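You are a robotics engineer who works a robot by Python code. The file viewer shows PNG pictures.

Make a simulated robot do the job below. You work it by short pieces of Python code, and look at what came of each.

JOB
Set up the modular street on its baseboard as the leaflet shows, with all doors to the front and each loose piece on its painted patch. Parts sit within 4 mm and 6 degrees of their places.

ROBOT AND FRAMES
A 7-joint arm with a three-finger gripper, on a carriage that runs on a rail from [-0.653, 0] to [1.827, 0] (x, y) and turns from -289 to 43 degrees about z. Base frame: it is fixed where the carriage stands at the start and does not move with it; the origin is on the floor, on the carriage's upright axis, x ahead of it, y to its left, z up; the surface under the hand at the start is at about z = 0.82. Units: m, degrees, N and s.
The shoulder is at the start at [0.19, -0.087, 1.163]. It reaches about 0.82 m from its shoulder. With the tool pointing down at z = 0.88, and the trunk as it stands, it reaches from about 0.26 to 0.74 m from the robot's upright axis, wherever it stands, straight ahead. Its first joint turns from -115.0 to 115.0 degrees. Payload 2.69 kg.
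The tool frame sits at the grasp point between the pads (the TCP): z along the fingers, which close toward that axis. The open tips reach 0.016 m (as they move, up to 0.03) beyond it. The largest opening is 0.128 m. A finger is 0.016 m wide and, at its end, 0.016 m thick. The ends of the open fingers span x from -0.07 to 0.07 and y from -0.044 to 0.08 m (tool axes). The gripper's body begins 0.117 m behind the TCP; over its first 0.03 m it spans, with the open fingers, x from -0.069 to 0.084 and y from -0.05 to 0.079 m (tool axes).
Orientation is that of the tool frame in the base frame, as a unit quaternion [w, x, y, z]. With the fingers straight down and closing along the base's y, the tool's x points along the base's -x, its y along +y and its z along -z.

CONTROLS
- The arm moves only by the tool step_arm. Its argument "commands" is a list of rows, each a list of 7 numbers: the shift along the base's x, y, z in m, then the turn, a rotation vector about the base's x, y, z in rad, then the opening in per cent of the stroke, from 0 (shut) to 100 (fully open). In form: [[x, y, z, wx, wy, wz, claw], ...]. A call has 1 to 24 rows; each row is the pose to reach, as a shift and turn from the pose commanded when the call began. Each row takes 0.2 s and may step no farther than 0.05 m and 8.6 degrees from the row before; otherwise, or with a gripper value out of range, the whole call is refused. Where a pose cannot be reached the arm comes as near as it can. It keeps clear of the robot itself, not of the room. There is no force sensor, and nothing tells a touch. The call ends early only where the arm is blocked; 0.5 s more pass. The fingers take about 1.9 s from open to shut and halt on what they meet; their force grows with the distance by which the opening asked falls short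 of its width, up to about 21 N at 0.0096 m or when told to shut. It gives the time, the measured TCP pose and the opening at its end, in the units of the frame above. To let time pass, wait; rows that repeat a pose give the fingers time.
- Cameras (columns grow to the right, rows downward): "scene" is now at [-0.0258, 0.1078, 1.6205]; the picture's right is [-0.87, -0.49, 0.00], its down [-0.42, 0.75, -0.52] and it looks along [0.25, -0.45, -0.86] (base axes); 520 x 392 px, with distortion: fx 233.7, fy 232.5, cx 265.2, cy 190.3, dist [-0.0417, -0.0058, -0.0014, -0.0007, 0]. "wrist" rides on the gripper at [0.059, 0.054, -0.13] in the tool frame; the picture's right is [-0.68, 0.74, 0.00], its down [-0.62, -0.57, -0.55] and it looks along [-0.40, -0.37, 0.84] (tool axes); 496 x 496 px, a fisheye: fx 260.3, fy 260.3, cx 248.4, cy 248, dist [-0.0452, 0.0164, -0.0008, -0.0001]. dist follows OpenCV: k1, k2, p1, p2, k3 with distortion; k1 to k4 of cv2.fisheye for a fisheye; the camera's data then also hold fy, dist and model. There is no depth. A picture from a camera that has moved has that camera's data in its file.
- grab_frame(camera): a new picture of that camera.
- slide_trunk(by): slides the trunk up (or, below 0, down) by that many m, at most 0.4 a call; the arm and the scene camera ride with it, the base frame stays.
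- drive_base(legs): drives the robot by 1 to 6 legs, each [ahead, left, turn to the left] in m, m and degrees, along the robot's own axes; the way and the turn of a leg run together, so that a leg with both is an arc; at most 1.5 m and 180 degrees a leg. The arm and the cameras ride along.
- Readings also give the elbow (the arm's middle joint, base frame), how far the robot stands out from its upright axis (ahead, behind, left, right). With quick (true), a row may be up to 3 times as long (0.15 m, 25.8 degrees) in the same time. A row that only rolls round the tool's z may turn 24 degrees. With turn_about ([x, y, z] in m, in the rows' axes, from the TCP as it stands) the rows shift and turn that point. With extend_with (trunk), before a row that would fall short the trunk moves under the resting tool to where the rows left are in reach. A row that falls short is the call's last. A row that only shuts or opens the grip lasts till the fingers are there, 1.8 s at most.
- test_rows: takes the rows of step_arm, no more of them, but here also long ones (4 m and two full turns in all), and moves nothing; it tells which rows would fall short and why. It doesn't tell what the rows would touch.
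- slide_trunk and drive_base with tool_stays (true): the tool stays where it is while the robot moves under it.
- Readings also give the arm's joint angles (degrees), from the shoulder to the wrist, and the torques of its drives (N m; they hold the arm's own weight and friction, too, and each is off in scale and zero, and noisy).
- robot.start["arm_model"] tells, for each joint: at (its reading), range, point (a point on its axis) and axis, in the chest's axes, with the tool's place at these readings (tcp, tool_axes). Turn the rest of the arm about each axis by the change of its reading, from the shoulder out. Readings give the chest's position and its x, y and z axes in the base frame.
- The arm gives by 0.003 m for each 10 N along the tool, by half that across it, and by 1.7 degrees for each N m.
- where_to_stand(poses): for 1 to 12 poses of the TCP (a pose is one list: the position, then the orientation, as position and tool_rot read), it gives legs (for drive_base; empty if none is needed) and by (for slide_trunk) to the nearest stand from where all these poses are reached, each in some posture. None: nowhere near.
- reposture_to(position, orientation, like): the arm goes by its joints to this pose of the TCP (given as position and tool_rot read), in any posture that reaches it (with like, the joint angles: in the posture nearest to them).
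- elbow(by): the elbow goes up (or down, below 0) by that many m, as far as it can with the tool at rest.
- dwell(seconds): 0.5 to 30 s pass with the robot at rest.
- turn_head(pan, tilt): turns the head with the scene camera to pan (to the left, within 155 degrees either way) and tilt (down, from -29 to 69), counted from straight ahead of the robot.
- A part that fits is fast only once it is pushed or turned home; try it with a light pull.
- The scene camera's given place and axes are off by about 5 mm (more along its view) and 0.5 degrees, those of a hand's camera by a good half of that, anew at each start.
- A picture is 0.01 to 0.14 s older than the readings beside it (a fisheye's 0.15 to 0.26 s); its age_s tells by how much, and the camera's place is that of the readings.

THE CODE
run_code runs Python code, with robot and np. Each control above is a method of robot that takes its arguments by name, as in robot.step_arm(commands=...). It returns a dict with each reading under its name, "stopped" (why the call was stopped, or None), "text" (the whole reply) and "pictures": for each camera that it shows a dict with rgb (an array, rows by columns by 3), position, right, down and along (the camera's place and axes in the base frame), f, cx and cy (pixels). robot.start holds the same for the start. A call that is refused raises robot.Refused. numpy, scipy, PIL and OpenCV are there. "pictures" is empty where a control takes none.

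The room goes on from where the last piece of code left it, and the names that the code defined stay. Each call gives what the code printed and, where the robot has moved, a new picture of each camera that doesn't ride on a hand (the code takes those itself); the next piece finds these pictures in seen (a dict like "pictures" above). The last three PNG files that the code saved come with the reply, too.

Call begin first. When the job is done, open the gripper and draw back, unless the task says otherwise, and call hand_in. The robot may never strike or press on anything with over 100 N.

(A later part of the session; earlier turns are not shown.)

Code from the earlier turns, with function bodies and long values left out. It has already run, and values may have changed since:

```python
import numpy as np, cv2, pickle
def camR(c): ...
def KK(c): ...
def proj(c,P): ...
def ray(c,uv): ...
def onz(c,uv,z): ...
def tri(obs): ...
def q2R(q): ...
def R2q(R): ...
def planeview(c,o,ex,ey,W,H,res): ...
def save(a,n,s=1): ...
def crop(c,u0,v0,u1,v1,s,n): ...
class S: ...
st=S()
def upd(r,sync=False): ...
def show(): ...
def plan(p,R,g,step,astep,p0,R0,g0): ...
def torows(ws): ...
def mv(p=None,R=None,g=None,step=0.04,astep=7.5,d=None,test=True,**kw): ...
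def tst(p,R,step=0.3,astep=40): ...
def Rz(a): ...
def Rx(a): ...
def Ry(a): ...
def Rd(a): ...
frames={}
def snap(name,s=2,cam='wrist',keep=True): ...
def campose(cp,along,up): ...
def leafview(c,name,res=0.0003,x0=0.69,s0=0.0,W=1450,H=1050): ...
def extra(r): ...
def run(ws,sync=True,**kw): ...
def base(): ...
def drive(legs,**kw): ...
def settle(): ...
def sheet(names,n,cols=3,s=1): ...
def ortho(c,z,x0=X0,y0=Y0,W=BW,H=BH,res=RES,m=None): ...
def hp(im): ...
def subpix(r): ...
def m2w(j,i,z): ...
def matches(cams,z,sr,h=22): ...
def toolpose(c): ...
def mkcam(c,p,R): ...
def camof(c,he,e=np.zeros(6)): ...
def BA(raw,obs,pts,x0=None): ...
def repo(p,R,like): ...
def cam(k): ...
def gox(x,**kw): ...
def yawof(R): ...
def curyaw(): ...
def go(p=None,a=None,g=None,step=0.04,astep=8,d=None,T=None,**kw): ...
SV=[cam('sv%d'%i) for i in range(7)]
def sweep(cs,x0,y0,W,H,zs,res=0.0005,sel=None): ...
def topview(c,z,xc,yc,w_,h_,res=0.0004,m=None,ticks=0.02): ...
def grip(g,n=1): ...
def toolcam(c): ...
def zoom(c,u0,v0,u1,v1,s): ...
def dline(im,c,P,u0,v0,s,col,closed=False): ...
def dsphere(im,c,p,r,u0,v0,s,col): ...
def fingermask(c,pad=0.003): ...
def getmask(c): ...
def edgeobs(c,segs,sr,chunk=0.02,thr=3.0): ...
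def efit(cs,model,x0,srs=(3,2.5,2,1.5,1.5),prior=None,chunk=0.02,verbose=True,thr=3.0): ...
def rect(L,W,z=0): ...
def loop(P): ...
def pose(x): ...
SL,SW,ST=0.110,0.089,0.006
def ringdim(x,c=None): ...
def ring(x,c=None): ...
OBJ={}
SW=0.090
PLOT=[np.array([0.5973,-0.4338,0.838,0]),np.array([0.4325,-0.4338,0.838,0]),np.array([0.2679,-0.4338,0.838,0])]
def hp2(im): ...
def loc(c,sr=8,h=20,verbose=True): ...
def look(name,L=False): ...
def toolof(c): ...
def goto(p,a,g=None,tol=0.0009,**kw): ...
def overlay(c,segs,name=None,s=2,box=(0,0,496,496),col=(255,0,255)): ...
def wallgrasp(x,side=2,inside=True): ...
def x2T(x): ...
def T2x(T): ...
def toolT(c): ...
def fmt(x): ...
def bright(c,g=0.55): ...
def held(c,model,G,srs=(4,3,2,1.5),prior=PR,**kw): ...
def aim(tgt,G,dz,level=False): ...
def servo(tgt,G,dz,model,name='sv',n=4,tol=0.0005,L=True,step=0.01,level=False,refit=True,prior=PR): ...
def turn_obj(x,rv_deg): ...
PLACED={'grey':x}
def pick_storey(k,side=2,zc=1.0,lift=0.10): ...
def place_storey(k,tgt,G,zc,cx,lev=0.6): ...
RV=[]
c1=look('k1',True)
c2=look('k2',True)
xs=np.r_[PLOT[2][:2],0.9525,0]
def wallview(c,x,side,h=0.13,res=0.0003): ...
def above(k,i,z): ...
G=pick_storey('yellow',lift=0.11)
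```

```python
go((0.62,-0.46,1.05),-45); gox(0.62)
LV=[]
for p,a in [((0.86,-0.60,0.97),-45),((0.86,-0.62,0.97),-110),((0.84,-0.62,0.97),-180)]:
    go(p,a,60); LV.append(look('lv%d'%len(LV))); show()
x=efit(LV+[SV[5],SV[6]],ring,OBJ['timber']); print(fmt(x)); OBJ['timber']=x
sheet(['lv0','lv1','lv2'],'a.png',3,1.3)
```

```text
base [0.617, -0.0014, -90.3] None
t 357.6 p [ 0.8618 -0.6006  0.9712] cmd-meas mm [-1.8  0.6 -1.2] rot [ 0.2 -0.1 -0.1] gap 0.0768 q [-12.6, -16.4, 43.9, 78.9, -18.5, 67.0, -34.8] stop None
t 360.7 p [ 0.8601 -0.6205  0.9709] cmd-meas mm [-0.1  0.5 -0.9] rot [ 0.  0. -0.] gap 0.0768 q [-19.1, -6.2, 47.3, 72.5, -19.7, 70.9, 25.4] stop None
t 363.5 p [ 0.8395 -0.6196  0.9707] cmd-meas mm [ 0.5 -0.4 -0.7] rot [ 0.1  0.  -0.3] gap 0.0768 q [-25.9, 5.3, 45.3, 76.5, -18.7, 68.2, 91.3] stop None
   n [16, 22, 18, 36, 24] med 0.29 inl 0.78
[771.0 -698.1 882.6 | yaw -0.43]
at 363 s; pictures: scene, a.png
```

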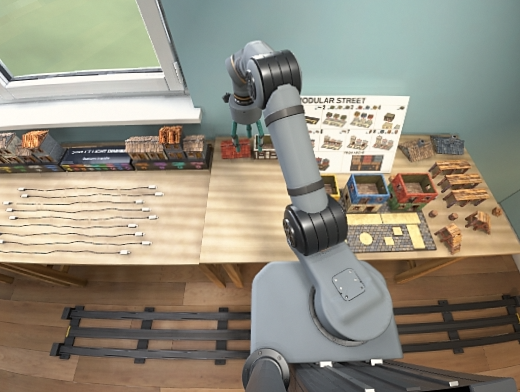

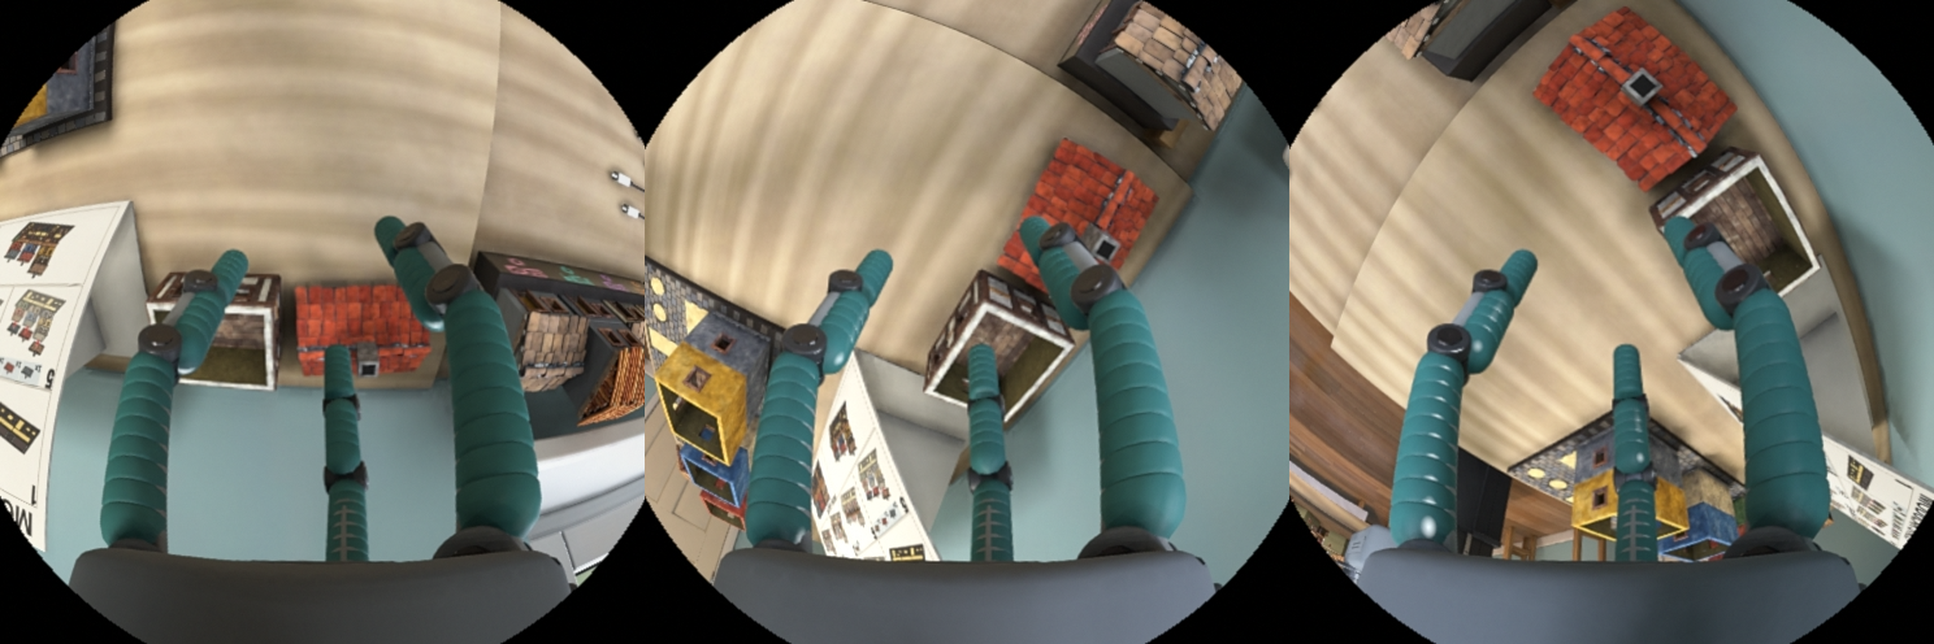

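```python
print(onz(LV[0],(132/1.3,202/1.3),0.822), onz(LV[0],(40/1.3,362/1.3),0.822),onz(LV[2],((1675-1290)/1.3,357/1.3),0.822))
def wallgrasp(x,side=2):
    p,R=pose(x[:4]); off=0.00367
    if side==2: return p+R@[0,-0.042-off,-0.002],x[3]
    if side==0: return p+R@[0,0.042+off,-0.002],x[3]-180
gp,ga=wallgrasp(OBJ['timber'],0)
go((0.80,-0.645,0.95),ga,24); c=look('t0'); show()
r=robot.grab_frame(camera='scene'); s_=r['pictures']['scene']; uv=proj(s_,st.mp)[0].astype(int); crop(s_,uv[0]-50,uv[1]-75,uv[0]+60,uv[1]+35,8,'b.png')
overlay(c,ring(OBJ['timber']),'a.png')
```

```text
[[ 0.6838 -0.5789  0.822 ]] [[ 0.4351 -0.8004  0.822 ]] [[ 0.6828 -0.5731  0.822 ]]
t 364.9 p [ 0.8024 -0.6452  0.951 ] cmd-meas mm [-2.4  0.2 -1. ] rot [-0.  -0.1 -0.1] gap 0.0303 q [-22.5, 6.4, 49.3, 73.4, -18.6, 67.2, 87.8] stop None
at 365 s; pictures: scene, b.png, a.png
```

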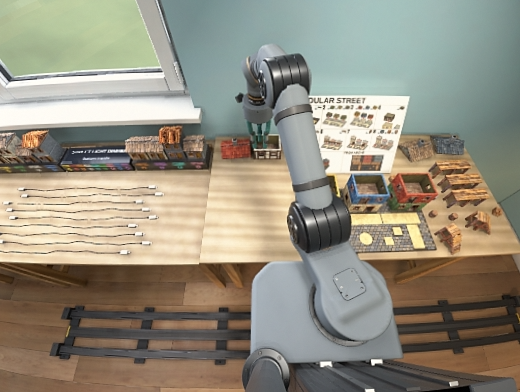

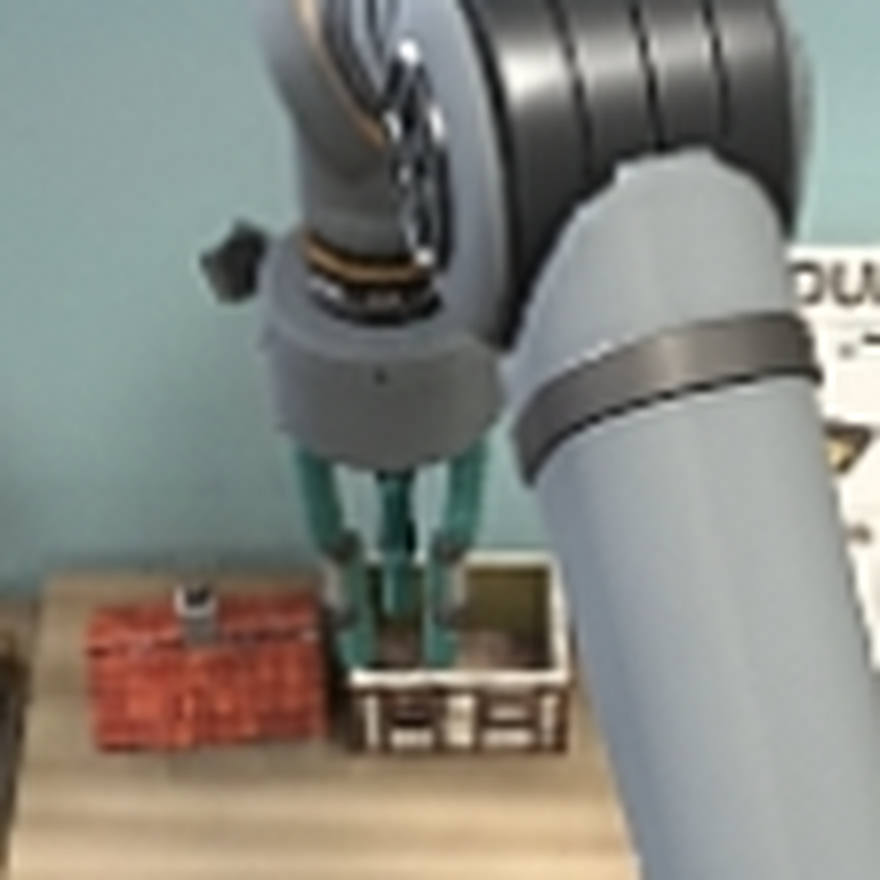

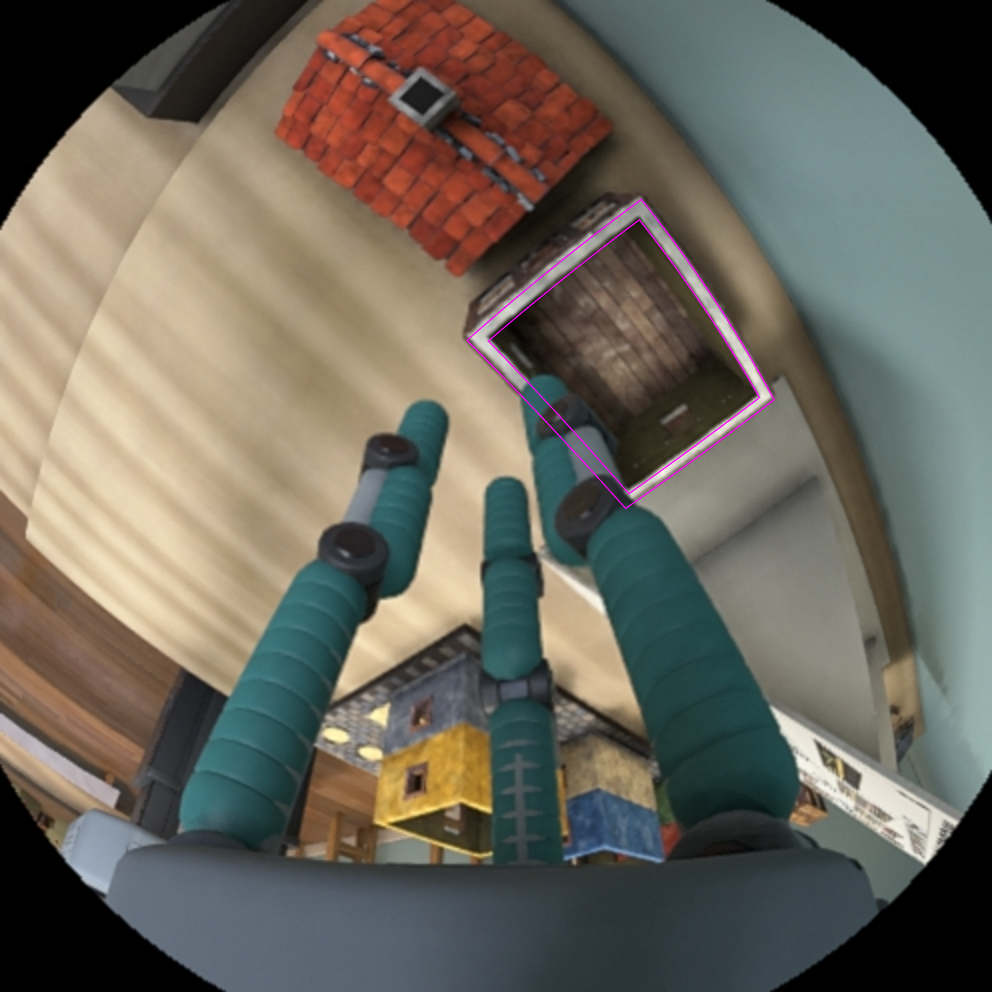

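```python
G=pick_storey('timber',side=0,zc=0.95,lift=0.11)
print(st.p, curyaw())
```

```text
n [30] med 0.18 inl 0.97
timber [771.4 -697.2 881.2 | yaw -0.72] was [771.0 -698.1 882.6 | yaw -0.43]
t 368.3 p [ 0.7713 -0.6519  0.8797] cmd-meas mm [0.7 0.3 0.9] rot [ 0.1 -0.2  0.1] gap 0.0303 q [-21.2, 8.5, 57.3, 75.3, -14.9, 55.4, 88.6] stop None
gap 0.0132
   n [40] med 0.33 inl 0.95
lifted [772.0 -697.0 897.6 | yaw -0.66 tilt 0.30 -0.83] [ 0.0002  0.0454 -0.0031]
[ 0.772  -0.6516  0.9906] -180.72201575305624
at 372 s; pictures: scene, a.png
```

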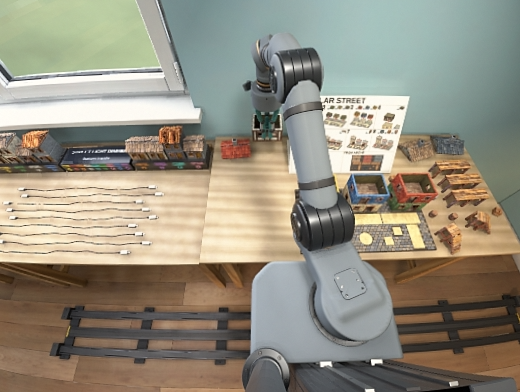

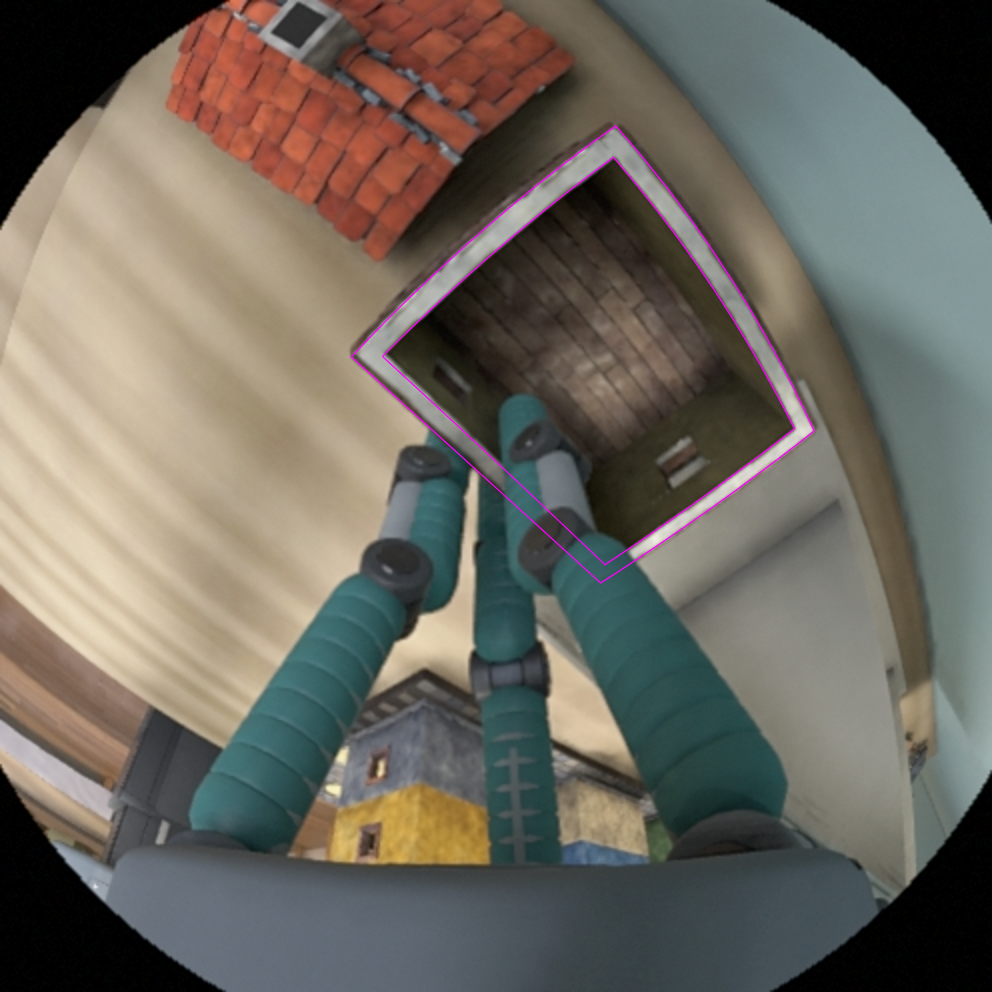

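```python
_yawof=yawof
def near(a,ref=None):
    ref=curyaw() if ref is None else ref
    return a+360*round((ref-a)/360)
def place_storey(k,tgt,G,zc,cx,lev=0.6):
    go((st.p[0],st.p[1],max(zc,st.p[2])),step=0.03)
    p,R=aim(tgt,G,0); a=near(yawof(R))
    go((st.p[0],p[1]-0.02,st.p[2]),a,step=0.03); gox(cx)
    go(np.r_[p[:2],st.p[2]],a,step=0.03); go(p+[0,0,0.02],a,step=0.02); show()
    c,x,G=servo(tgt,G,0.013,ring,n=3,tol=0.0008)
    turn_obj(x,[lev,0,tgt[3]-x[3]])
    for dz in (0.0075,0.004,0.001,-0.0008):
        c=look('sv',True); x,G2=held(c,ring,G,verbose=False); print('  ',fmt(x),(G2[:3,3]-G[:3,3]).round(4),efit.last)
        assert np.abs(G2[:3,3]-G[:3,3]).max()<0.002 and np.abs(x[:2]-tgt[:2]).max()<0.0025
        mv(d=np.r_[0.8*(tgt[:2]-x[:2]),tgt[2]+dz-x[2]],step=0.003)
    c=look('sv',True); x,G2=held(c,ring,G); print('down',fmt(x),(G2[:3,3]-G[:3,3]).round(4))
    assert x[2]<tgt[2]+0.002
    grip(13); grip(24,2); c=look('sv',True); x,_=held(c,ring,G2); print('released',fmt(x))
    mv(d=(0,0,0.05),step=0.015); c1=look('v1',True)
    go((tgt[0]+0.0,-0.44,tgt[2]+0.09),-50); c2=look('v2',True)
    x=efit([c1,c2],ring,np.r_[tgt,0,0],prior=[.01,.01,.01,5,2,2]); print('final',fmt(x)); PLACED[k]=x
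    overlay(c2,ring(x),'b.png')
go(d=(0,0.08,0.03),step=0.025)
place_storey('timber',np.array([0.5969,-0.434,1.0100,-0.1]),G,1.07,0.30,lev=-0.3)
```

```text
base [0.3024, -0.0008, -90.6] None
t 381.2 p [ 0.5979 -0.3892  1.027 ] cmd-meas mm [-1.   0.6 -0.1] rot [-0.1  0.1 -0.2] gap 0.0132 q [-47.9, 8.4, 11.4, 121.6, -14.4, 54.8, 114.4] stop None
   loc n 9 med 0.03 d mm [-1.2  0.4  0.2] deg [0.07 0.04 0.  ]
  obj [596.6 -433.7 1031.1 | yaw 0.19 tilt 0.79 -1.26] err [ 0.5 -0.4 -8.3] [-0.2   0.1  -0.29] (42, 0.3172891468598601, 0.8571428571428571)
   loc n 9 med 0.03 d mm [-0.4  0.2  0.3] deg [0.05 0.04 0.01]
  obj [596.4 -433.3 1022.2 | yaw -0.32 tilt 0.35 -1.15] err [ 0.3 -0.7  1. ] [0.28 0.04 0.23] (42, 0.3513633572849981, 0.8809523809523809)
   loc n 9 med 0.02 d mm [-1.2  0.   0.1] deg [0.01 0.03 0.02]
  obj [597.2 -434.5 1023.2 | yaw 0.00 tilt 1.03 -1.14] err [-0.2  0.5 -0.4] [-0.21  0.13 -0.1 ] (43, 0.32726647919070273, 0.9302325581395349)
   loc n 9 med 0.02 d mm [-1.3  0.1  0.2] deg [0.03 0.03 0.02]
   [597.2 -434.5 1023.3 | yaw 0.01 tilt 1.03 -1.13] [-0.  0.  0.] (40, 0.3392292011225183, 0.95)
   loc n 9 med 0.05 d mm [-1.1 -0.1  0. ] deg [-0.01  0.03  0.02]
   [598.2 -435.0 1017.1 | yaw 0.01 tilt 0.73 -0.89] [ 0.     -0.     -0.0001] (41, 0.2858031469382604, 0.8780487804878049)
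   loc n 9 med 0.02 d mm [-0.9  0.   0.1] deg [0.01 0.04 0.03]
   [597.0 -433.4 1013.8 | yaw -0.00 tilt 0.54 -0.97] [-0.     -0.0001 -0.0002] (40, 0.26471706636421555, 0.95)
   loc n 9 med 0.03 d mm [-0.7  0.5  0.2] deg [0.12 0.04 0.02]
   [597.4 -434.3 1012.9 | yaw 0.07 tilt 0.54 -1.09] [ 0.     -0.0002 -0.0006] (42, 0.2783873961916783, 0.9047619047619048)
   loc n 9 med 0.03 d mm [-0.6  0.3  0.3] deg [0.06 0.05 0.02]
   n [43] med 0.26 inl 0.91
down [597.2 -433.9 1012.0 | yaw -0.02 tilt 0.30 -0.78] [ 0.     -0.0001 -0.0002]
Traceback (most recent call last):
  File "code39", line 25, in <module>
    place_storey('timber',np.array([0.5969,-0.434,1.0100,-0.1]),G,1.07,0.30,lev=-0.3)
    ~~~~~~~~~~~~^^^^^^^^^^^^^^^^^^^^^^^^^^^^^^^^^^^^^^^^^^^^^^^^^^^^^^^^^^^^^^^^^^^^^
  File "code39", line 18, in place_storey
    assert x[2]<tgt[2]+0.002
           ^^^^^^^^^^^^^^^^^
AssertionError
at 390 s; pictures: scene
```

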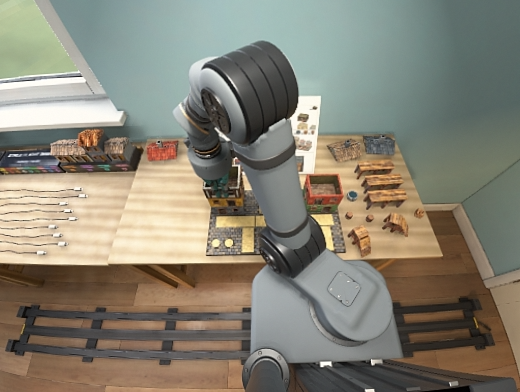

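```python
show(); c=frames['sv_']; print('tool',toolof(c)[0]); x,G2=held(c,ring,G); print(G2[:3,3])
print('tool at pick',frames['h1_']['tp'],toolof(frames['h1_'])[0])
e=st.p[2]-toolof(c)[0][2]; mv(d=(0,0,-e-0.0005)); c=look('sv',True); show(); print('tool',toolof(c)[0]); x,G2=held(c,ring,G); print(fmt(x),G2[:3,3])
overlay(c,ring(x),'a.png')
```

```text
t 389.7 p [ 0.5975 -0.3892  1.0081] cmd-meas mm [-1.4  0.5 -4. ] rot [ 0.4  0.1 -0.3] gap 0.0132 q [-48.7, 9.1, 13.9, 123.9, -13.4, 48.7, 116.9] stop None
tool [ 0.5971 -0.3884  1.0082]
   n [41] med 0.25 inl 0.95
[ 0.0002  0.0455 -0.0034]
tool at pick [ 0.7723 -0.6513  0.8944] [ 0.7725 -0.6516  0.8946]
   loc n 9 med 0.04 d mm [-0.4  0.7  0.2] deg [0.07 0.04 0.02]
t 390.7 p [ 0.5975 -0.3895  1.0083] cmd-meas mm [-1.4  0.8 -0.6] rot [ 0.1  0.1 -0.3] gap 0.0132 q [-48.6, 9.0, 13.8, 123.9, -13.3, 49.0, 116.6] stop None
tool [ 0.5972 -0.3889  1.0085]
   n [42] med 0.29 inl 0.93
[597.3 -434.3 1012.4 | yaw 0.06 tilt 0.25 -1.02] [ 0.0002  0.0454 -0.0036]
at 391 s; pictures: scene, a.png
```

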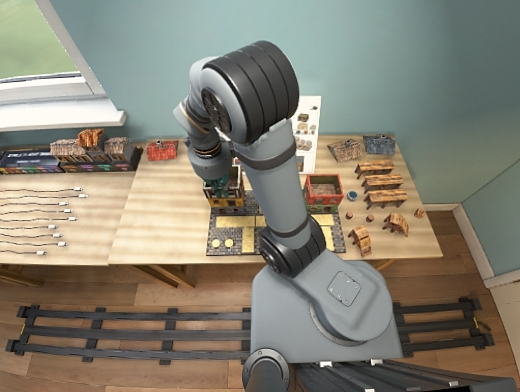

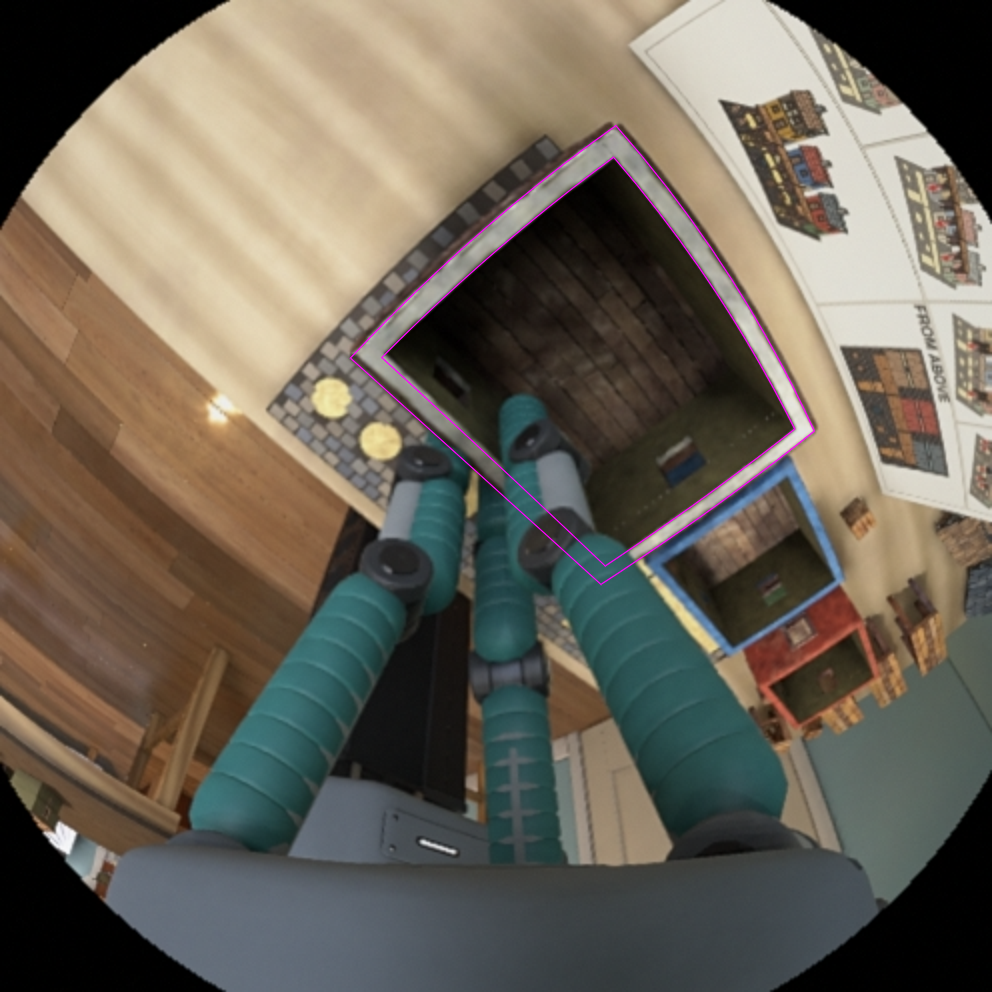

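```python
grip(13); grip(24,2); mv(d=(0,0,0.06),step=0.015); c0=look('v1',True)
go((0.60,-0.40,1.10),-120); c1=look('v2',True)
go((0.76,-0.42,1.10),-125,100); go((0.76,-0.42,1.02)); c2=look('k2',True)
go((0.74,-0.28,1.10),-70); go((0.60,-0.26,1.08),-45);  c3=look('k1',True); show()
xs=efit([c0,c1,c2,c3],ring,[0.597,-0.434,1.011,0,0,0]); print(fmt(xs)); PLACED['timber']=xs
save(np.hstack([wallview(bright(c3,.8),xs[:4],0,0.19),wallview(bright(c2,.8),xs[:4],3,0.19)]),'a.png',1.7)
```

```text
loc n 13 med 0.04 d mm [-0.6  0.2  0.1] deg [0.04 0.08 0.01]
   loc n 61 med 0.05 d mm [-0.5  0.  -0.2] deg [-0.01  0.04  0.06]
   loc n 43 med 0.07 d mm [-0.9 -0.   0. ] deg [-0.03  0.02  0.02]
   loc n 103 med 0.07 d mm [-0.4 -0.6  0.2] deg [-0.01 -0.02 -0.02]
t 403.4 p [ 0.6016 -0.2585  1.0817] cmd-meas mm [-1.6 -1.5 -1.7] rot [-0.2 -0.2 -0.1] gap 0.1281 q [-37.3, -33.4, -6.3, 128.4, -18.4, 68.1, 6.2] stop None
   n [30, 23, 24, 20] med 0.40 inl 0.67
[597.4 -434.8 1011.0 | yaw -0.08 tilt 1.32 0.65]
at 403 s; pictures: scene, a.png
```

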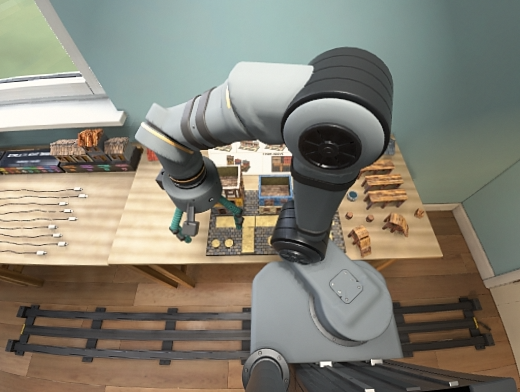

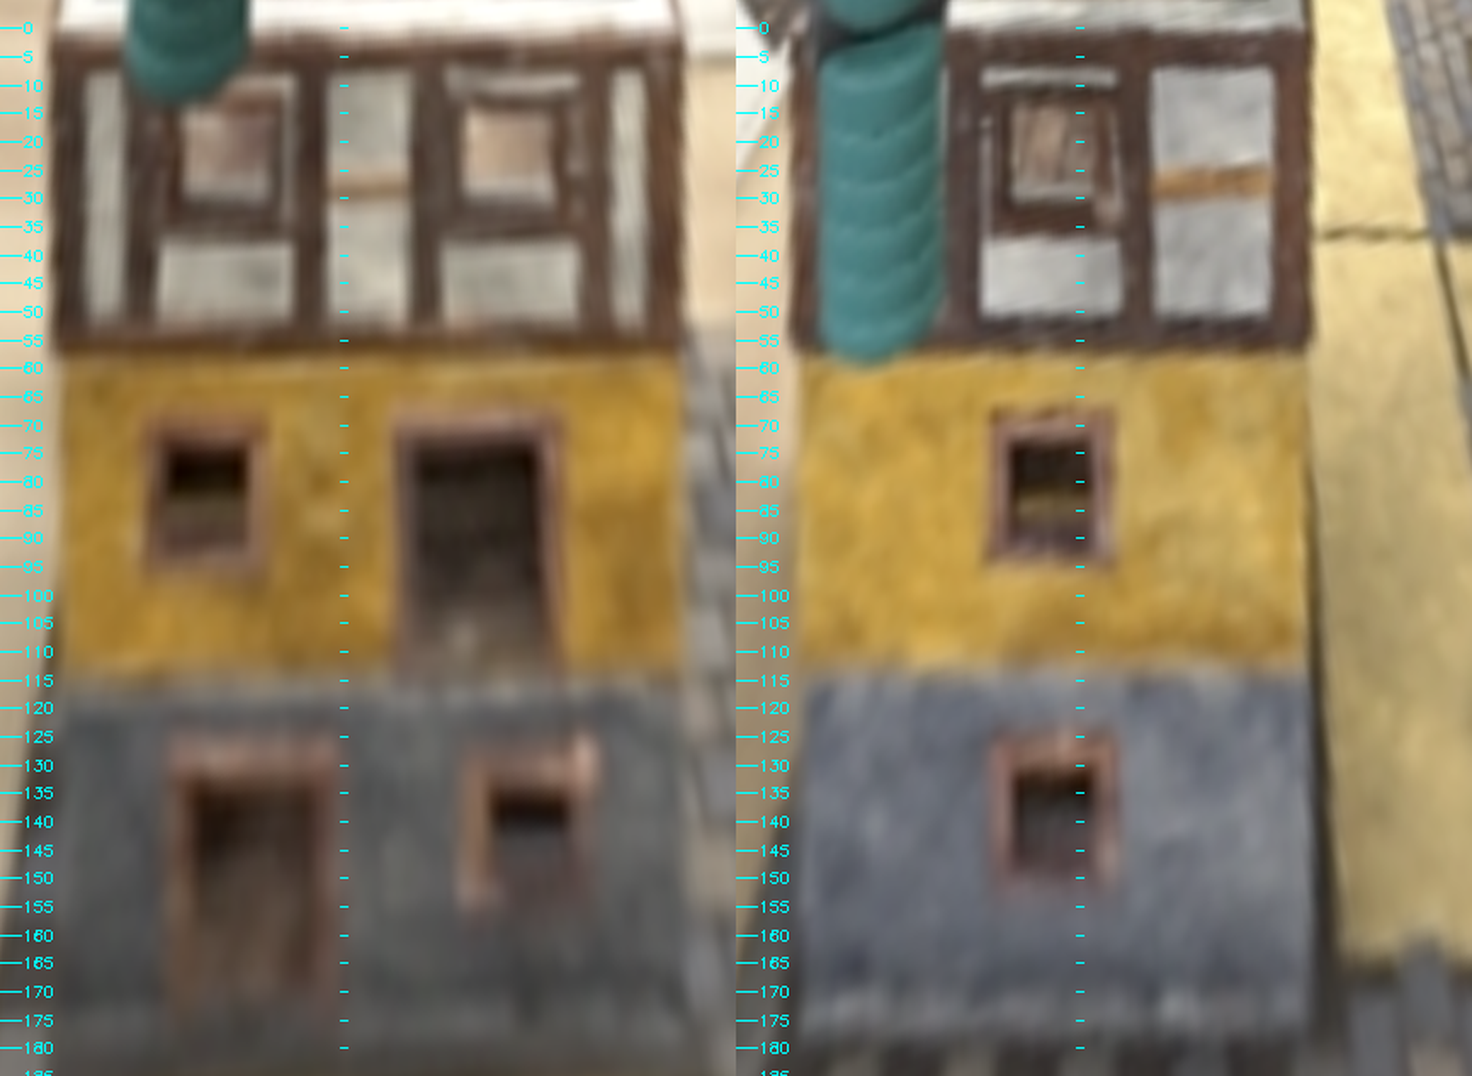

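```python
def gz(c,u0,v0,w_,h_,s,t=10):
    im=zoom(c,u0,v0,u0+w_,v0+h_,s)
    for u in range((u0//t+1)*t,u0+w_,t):
        j=int((u-u0+.5)*s); cv2.line(im,(j,0),(j,6),(0,255,255),1)
        if u%(2*t)==0: cv2.putText(im,str(u),(j-11,17),0,0.38,(0,255,255))
        for v in range((v0//t+1)*t,v0+h_,t): cv2.circle(im,(j,int((v-v0+.5)*s)),1,(0,255,255),-1)
    for v in range((v0//t+1)*t,v0+h_,t):
        i=int((v-v0+.5)*s); cv2.line(im,(0,i),(6,i),(0,255,255),1)
        if v%(2*t)==0: cv2.putText(im,str(v),(8,i+4),0,0.38,(0,255,255))
    return im
save(np.vstack([np.hstack([gz(LV[2],180,0,180,155,5),gz(LV[1],245,90,180,155,5)]),np.hstack([gz(LV[0],190,180,180,155,5),gz(frames['t0_'],130,0,180,155,5)])]),'a.png')
```

```text
at 403 s; pictures: a.png
```

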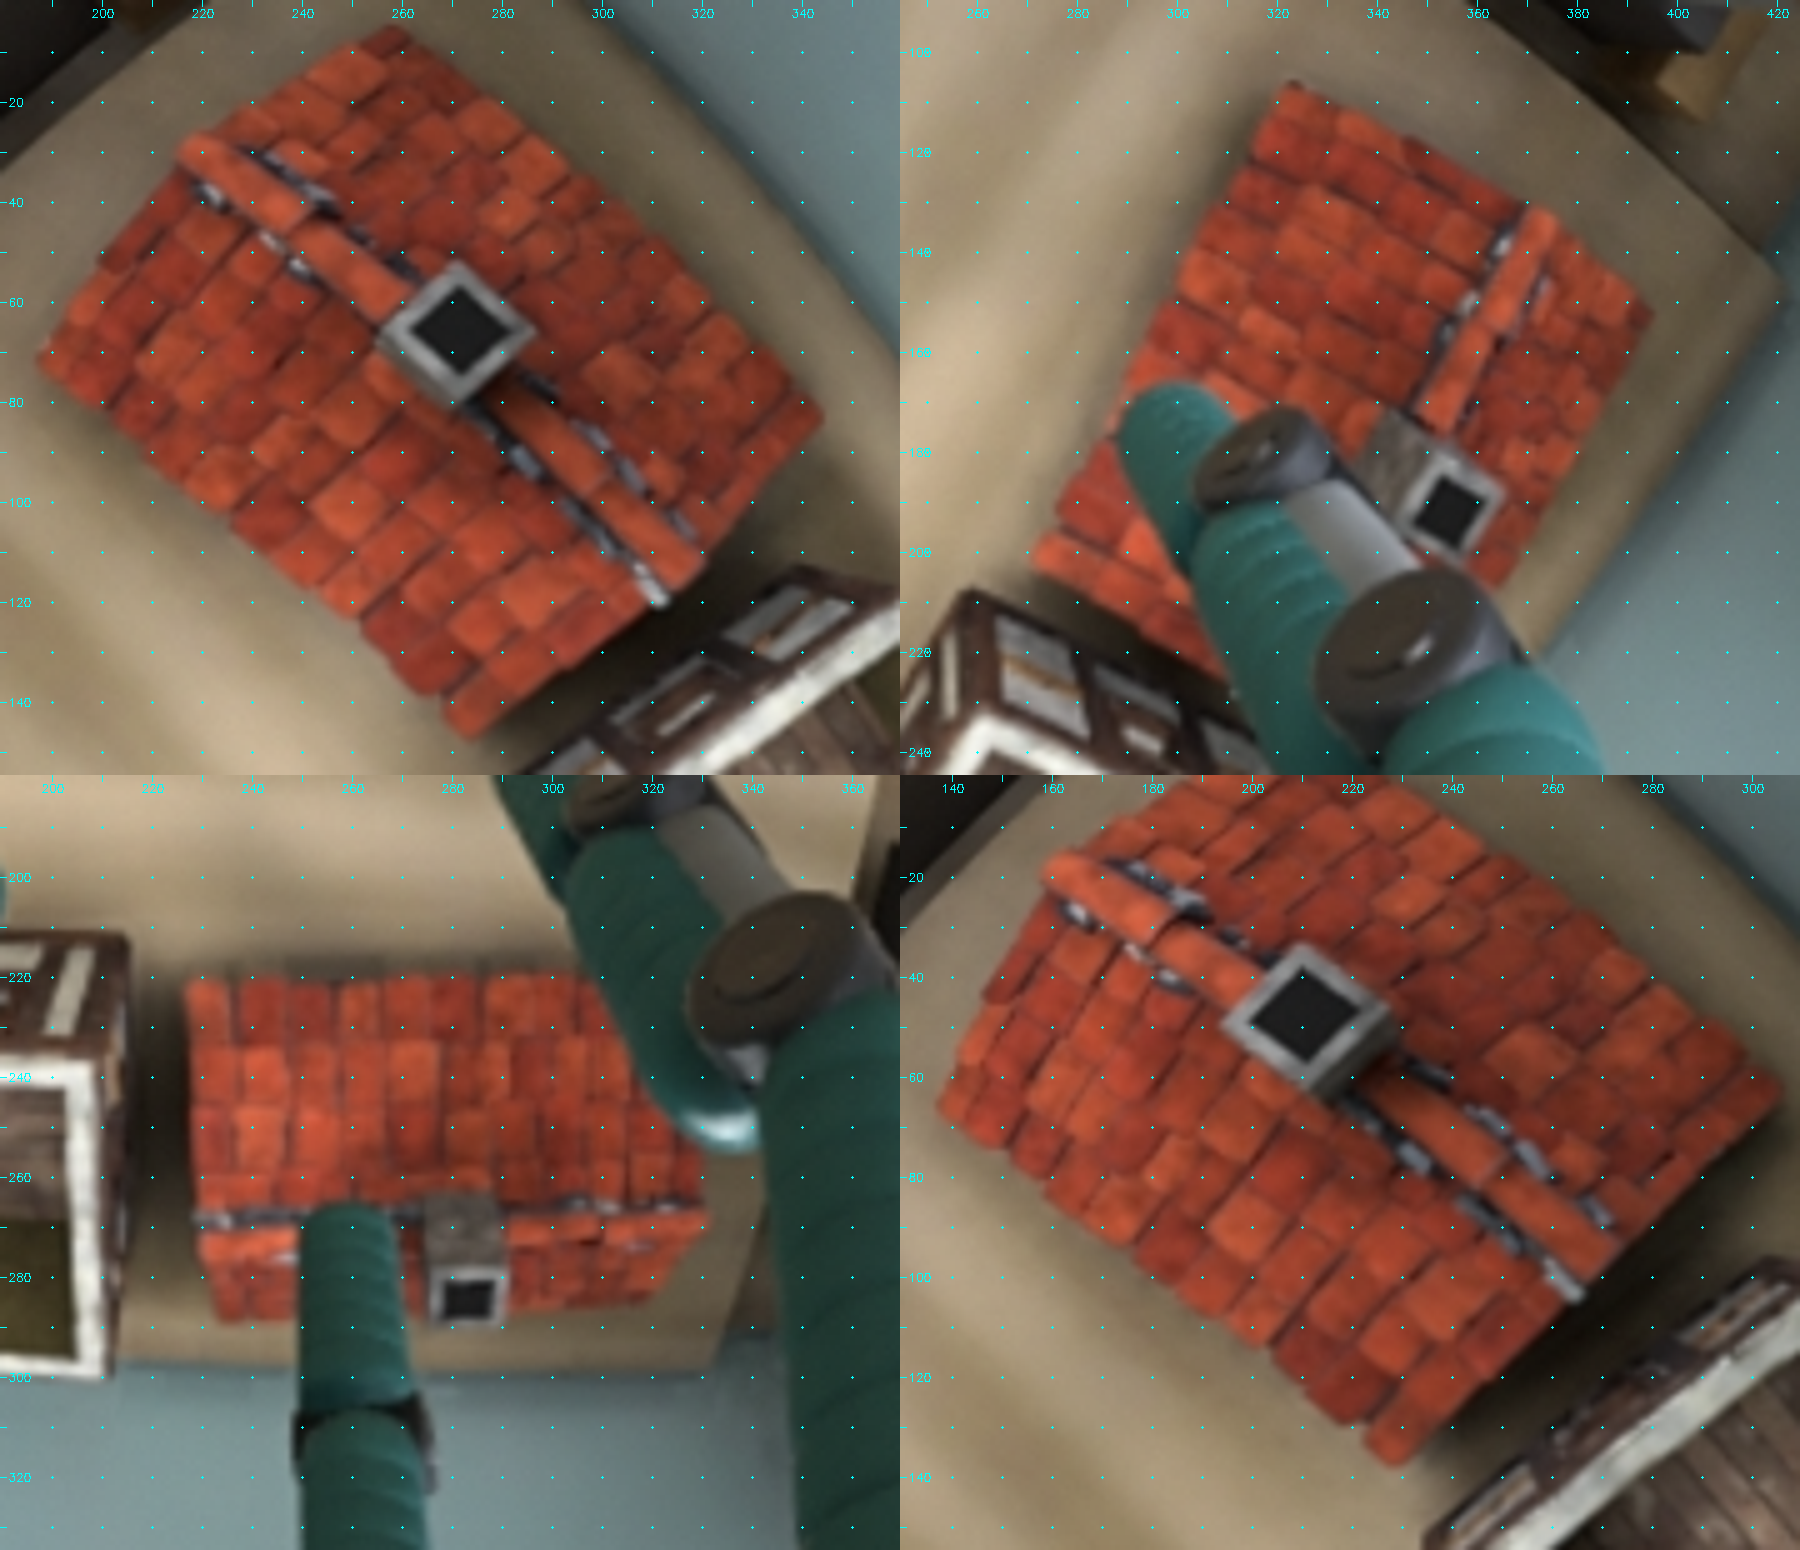

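```python
T0=frames['t0_']
def px(X,Y,q):
    u0,v0,ox,oy={2:(180,0,0,0),1:(245,90,900,0),0:(190,180,0,775),3:(130,0,900,775)}[q]
    return ((LV+[T0])[q],((X-ox+.5)/5-.5+u0,(Y-oy+.5)/5-.5+v0))
for n_,o in dict(chim=[px(460,328,2),px(1449,506,1),px(467,1298,0),px(1302,1016,3)],
  fl=[px(36,362,2),px(1290,82,1),px(934,1104,3)], fr=[px(470,741,2),px(1028,565,1),px(186,982,0),px(1400,1467,3)],
  bl=[px(397,24,2),px(1654,315,1),px(650,1302,0)], br=[px(825,413,2),px(218,1322,0),px(1785,1085,3)],
  rl=[px(187,140,2),px(1542,208,1),px(704,1222,0),px(1052,858,3)], rr=[px(690,585,2),px(198,1245,0),px(1602,1268,3)]).items(): print(n_,*tri(o))
def chimdim(x,c=None):
    p,R=pose(x[:4]); return loop(rect(x[4],x[4])@R.T+p)+loop(rect(x[5],x[5])@R.T+p)
print(efit(LV+[T0],chimdim,[0.9085,-0.7135,0.888,4,0.017,0.011],srs=(3,2,1.5,1.5)))
```

```text
chim [ 0.9094 -0.7098  0.886 ] [array([-0.5, -0.5]), array([-0.4,  0.6]), array([ 0.8, -0. ]), array([0.9, 0.5])]
fl [ 0.9649 -0.6534  0.8355] [array([-0.7, -1.1]), array([-0.1,  0.4]), array([0.3, 0.9])]
fr [ 0.8423 -0.6612  0.8332] [array([ 0.1, -0.4]), array([ 0.5, -0.3]), array([ 0.3, -0. ]), array([0.3, 1.4])]
bl [ 0.9736 -0.757   0.8333] [array([-0.7, -0.8]), array([-0.5, -0.1]), array([-0.6,  0.3])]
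br [ 0.8525 -0.7686  0.8328] [array([ 0. , -0.3]), array([0.8, 0. ]), array([0.8, 1.3])]
rl [ 0.9715 -0.7045  0.8619] [array([-0.2, -0.5]), array([0.6, 0.8]), array([ 0.8, -0.3]), array([0.6, 1.3])]
rr [ 0.8477 -0.7142  0.8655] [array([-0.4, -1.1]), array([0.4, 0.2]), array([0.7, 1.7])]
   n [6, 1, 7, 6] med 0.27 inl 0.80
[   0.9088   -0.7127    0.8868 1073.3236    0.0179    0.0115]
at 403 s; pictures: none, as the robot has not moved
```

```python
sc=robot.start['pictures']['scene']
print('skirting foot',onz(sc,[(1200/3,745/3),(1350/3,815/3)],0.0)); s1=frames['sc1']; print(onz(s1,[(1270/3,637/3),(1355/3,634/3)],0.0))
print('table back',onz(LV[0],[(220,297),(320,298)],0.822), onz(RV[5],[(200,289),(300,293)],0.822))
save(np.hstack([topview(RV[5],0.886,0.04,-0.70,0.32,0.2,0.0004),topview(RV[4],0.886,0.04,-0.70,0.32,0.2,0.0004)]),'a.png')
save(np.hstack([topview(RV[5],0.8335,0.04,-0.72,0.32,0.2,0.0004),topview(RV[4],0.8335,0.04,-0.72,0.32,0.2,0.0004)]),'b.png')
print(st.r['stands out'],st.mp)
```

```text
skirting foot [[-0.6262 -0.7949  0.    ]
 [-0.9836 -0.7969  0.    ]]
[[-0.7842 -0.8098  0.    ]
 [-1.026  -0.8144  0.    ]]
table back [[ 0.8312 -0.7963  0.822 ]
 [ 0.9864 -0.7937  0.822 ]] [[-0.0125 -0.7949  0.822 ]
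 [ 0.1466 -0.7978  0.822 ]]
[0.344, 0.219, 1.736, 1.166] [ 0.6016 -0.2585  1.0817]
at 403 s; pictures: a.png, b.png
```

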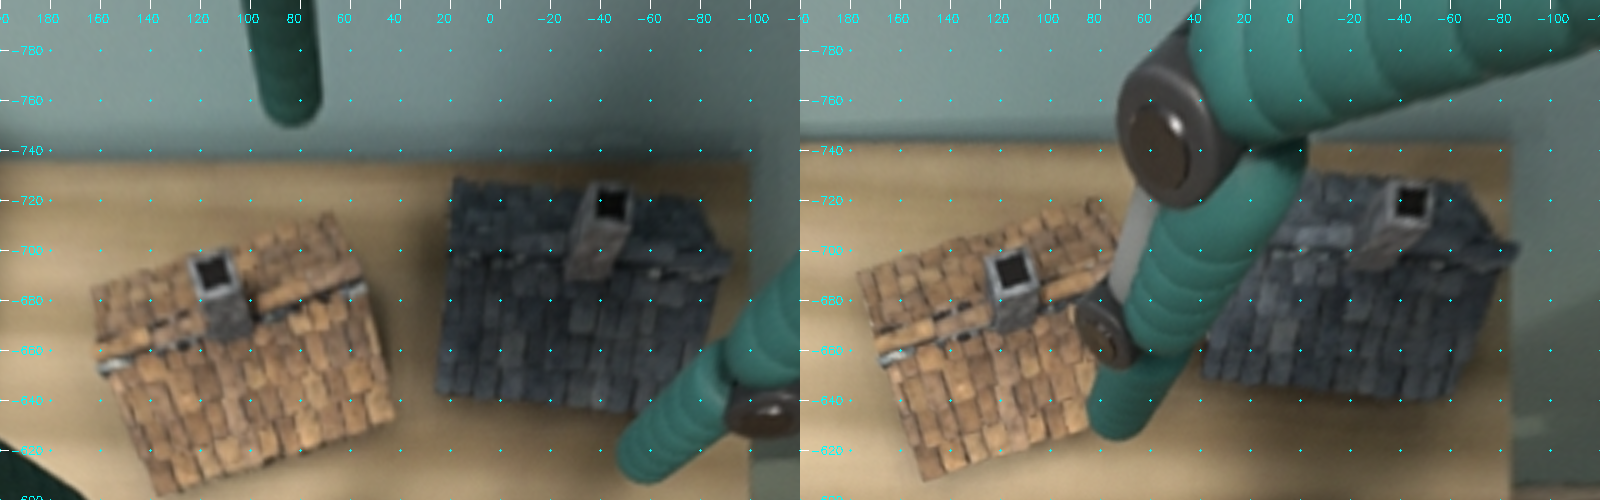

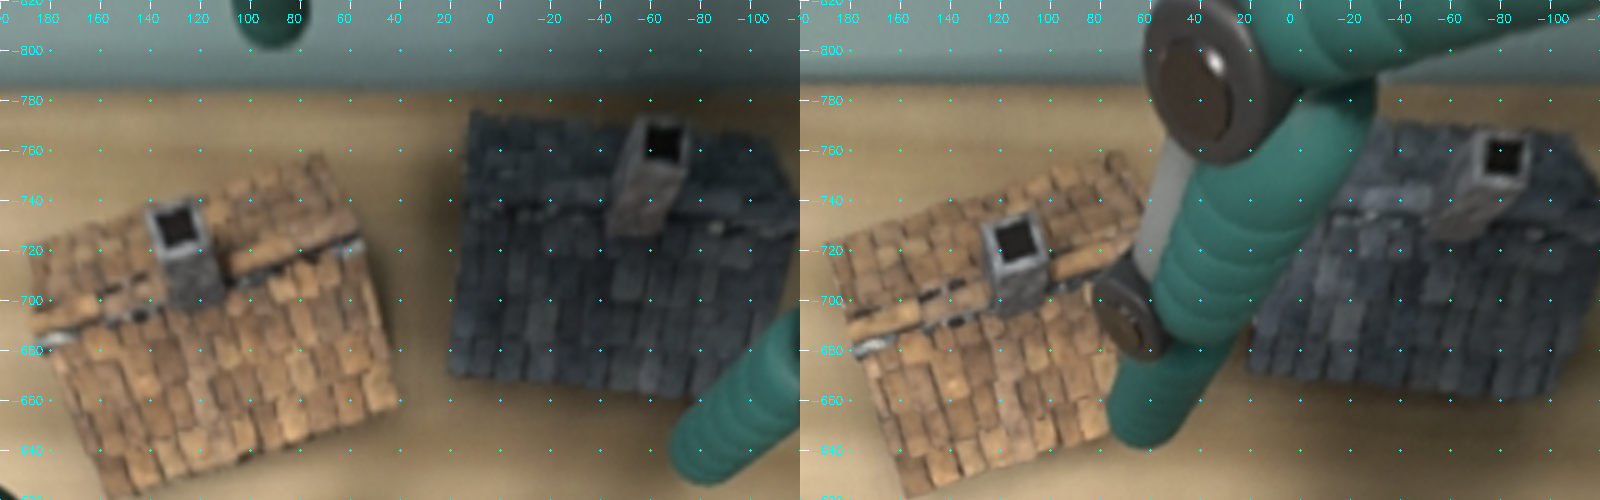

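```python
def roofsegs(p,R,L,W,ze,zr,co=0.0178,ci=0.0115):
    S=loop(rect(co,co))+loop(rect(ci,ci))
    for s in (1,-1):
        S.append((np.array([-L/2,s*W/2,ze]),np.array([L/2,s*W/2,ze])))
        for t in (1,-1): S.append((np.array([t*L/2,s*W/2,ze]),np.array([t*L/2,s*0.004,zr])))
    return [(R@a+p,R@b+p) for a,b in S]
def roofdim(x,c=None): return roofsegs(*pose(x[:4]),*x[4:8])
RD=[0.123,0.105,-0.0527,-0.025]
ROOF={'red':[0.9088,-0.710,0.8862,4.3],'brown':[0.1155,-0.6915,0.8862,17],'slate':[-0.044,-0.7185,0.8862,-5]}
RC={'red':LV+[T0],'brown':[RV[4],RV[5],RV[6]],'slate':[RV[4],RV[5],RV[6]]}
for k in ROOF:
    x=efit(RC[k],roofdim,ROOF[k]+RD,chunk=0.015,prior=[.003]*3+[3]+[.003]*4); print(k,x); ROOF[k]=x[:4]
    if k=='red': xr=x
save(np.hstack([overlay(LV[2],roofdim(xr),None,5,(180,0,360,155),(0,255,255)),overlay(RV[6],roofdim(np.r_[ROOF['brown'],xr[4:]]),None,5,(100,190,280,345),(0,255,255))]),'a.png')
go((0.72,-0.30,1.10),0,32); gox(0.89); go((0.91,-0.55,1.05),4); show()
tst((0.909,-0.712,0.95),Rd(4.3)); tst((0.909,-0.712,0.89),Rd(4.3))
```

```text
n [22, 19, 39, 32] med 0.40 inl 0.62
red [ 0.9088 -0.7094  0.8868  5.6436  0.1222  0.1074 -0.0527 -0.0239]
   n [28, 38, 37] med 0.34 inl 0.75
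brown [ 0.1149 -0.6913  0.8861 17.2692  0.1238  0.1068 -0.0533 -0.0283]
   n [13, 31, 25] med 0.22 inl 0.83
slate [-0.0435 -0.7176  0.8874 -4.5494  0.1219  0.1055 -0.0536 -0.0274]
base [0.8862, 0.0024, -91.2] None
t 411.2 p [ 0.9119 -0.5498  1.048 ] cmd-meas mm [-1.9 -0.2  2. ] rot [-0.3  0.1  0.1] gap 0.041 q [11.3, -22.9, 19.6, 103.4, -18.1, 67.3, -102.1] stop None
every row is in reach
every row is in reach
at 411 s; pictures: scene, a.png
```

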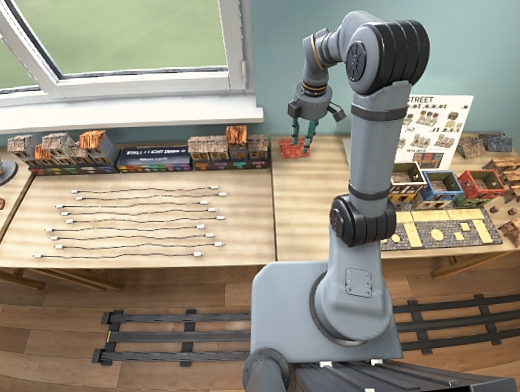

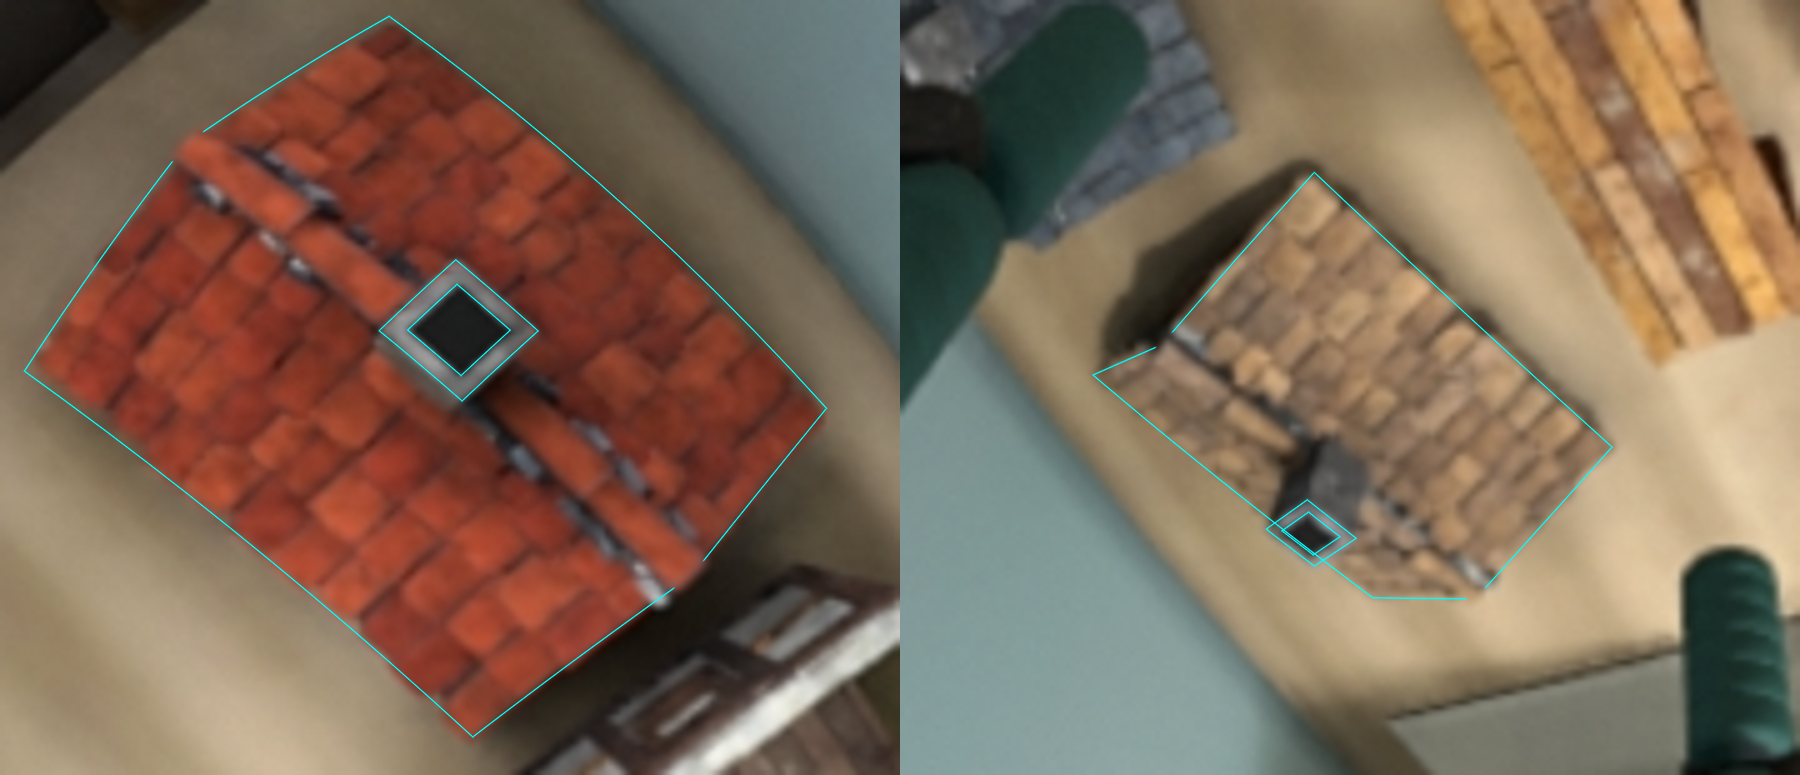

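```python
print('sill',tri([(s1,(383/3,381/3)),(seen['scene'],(263,121))]))
print(st.r['stands out'],st.mp)
RD=[0.1225,0.106,-0.053,-0.0262]
def roof(x,c=None): return roofsegs(*pose(x),*RD)
def roofgrasp(x):
    p,R=pose(x[:4]); return p+R@[0,-0.0021,0.004],x[3]
gp,ga=roofgrasp(ROOF['red'])
go((0.909,-0.67,0.97),ga); show(); print(st.r['stands out'])
c=goto(gp+[0,0,0.045],ga); show(); print(st.r['stands out'])
x=efit([c],roof,ROOF['red'],chunk=0.015,prior=[.003,.003,.0005,3]); print(fmt(x))
overlay(c,roof(x),'a.png',4,(120,100,370,330),(0,255,255))
```

```text
sill (array([ 1.0446, -0.759 ,  0.9454]), [array([-0.2, -1. ]), array([0., 1.])])
[0.604, 0.218, 1.155, 1.749] [ 0.9119 -0.5498  1.048 ]
t 413.3 p [ 0.9087 -0.6687  0.9685] cmd-meas mm [ 0.3 -1.3  1.5] rot [ 0.  -0.1 -0.1] gap 0.041 q [7.7, -15.2, 48.0, 71.3, -19.9, 71.5, -109.2] stop None
[0.725, 0.218, 1.155, 1.749]
t 416.3 p [ 0.91   -0.7129  0.9347] cmd-meas mm [-1.   1.4  1.1] rot [ 0.  -0.1  0. ] gap 0.041 q [4.3, -10.3, 61.4, 51.4, -22.7, 79.5, -113.5] stop None
[0.767, 0.218, 1.155, 1.749]
   n [27] med 0.23 inl 0.81
[907.1 -708.3 888.5 | yaw 5.13]
at 416 s; pictures: scene, a.png
```

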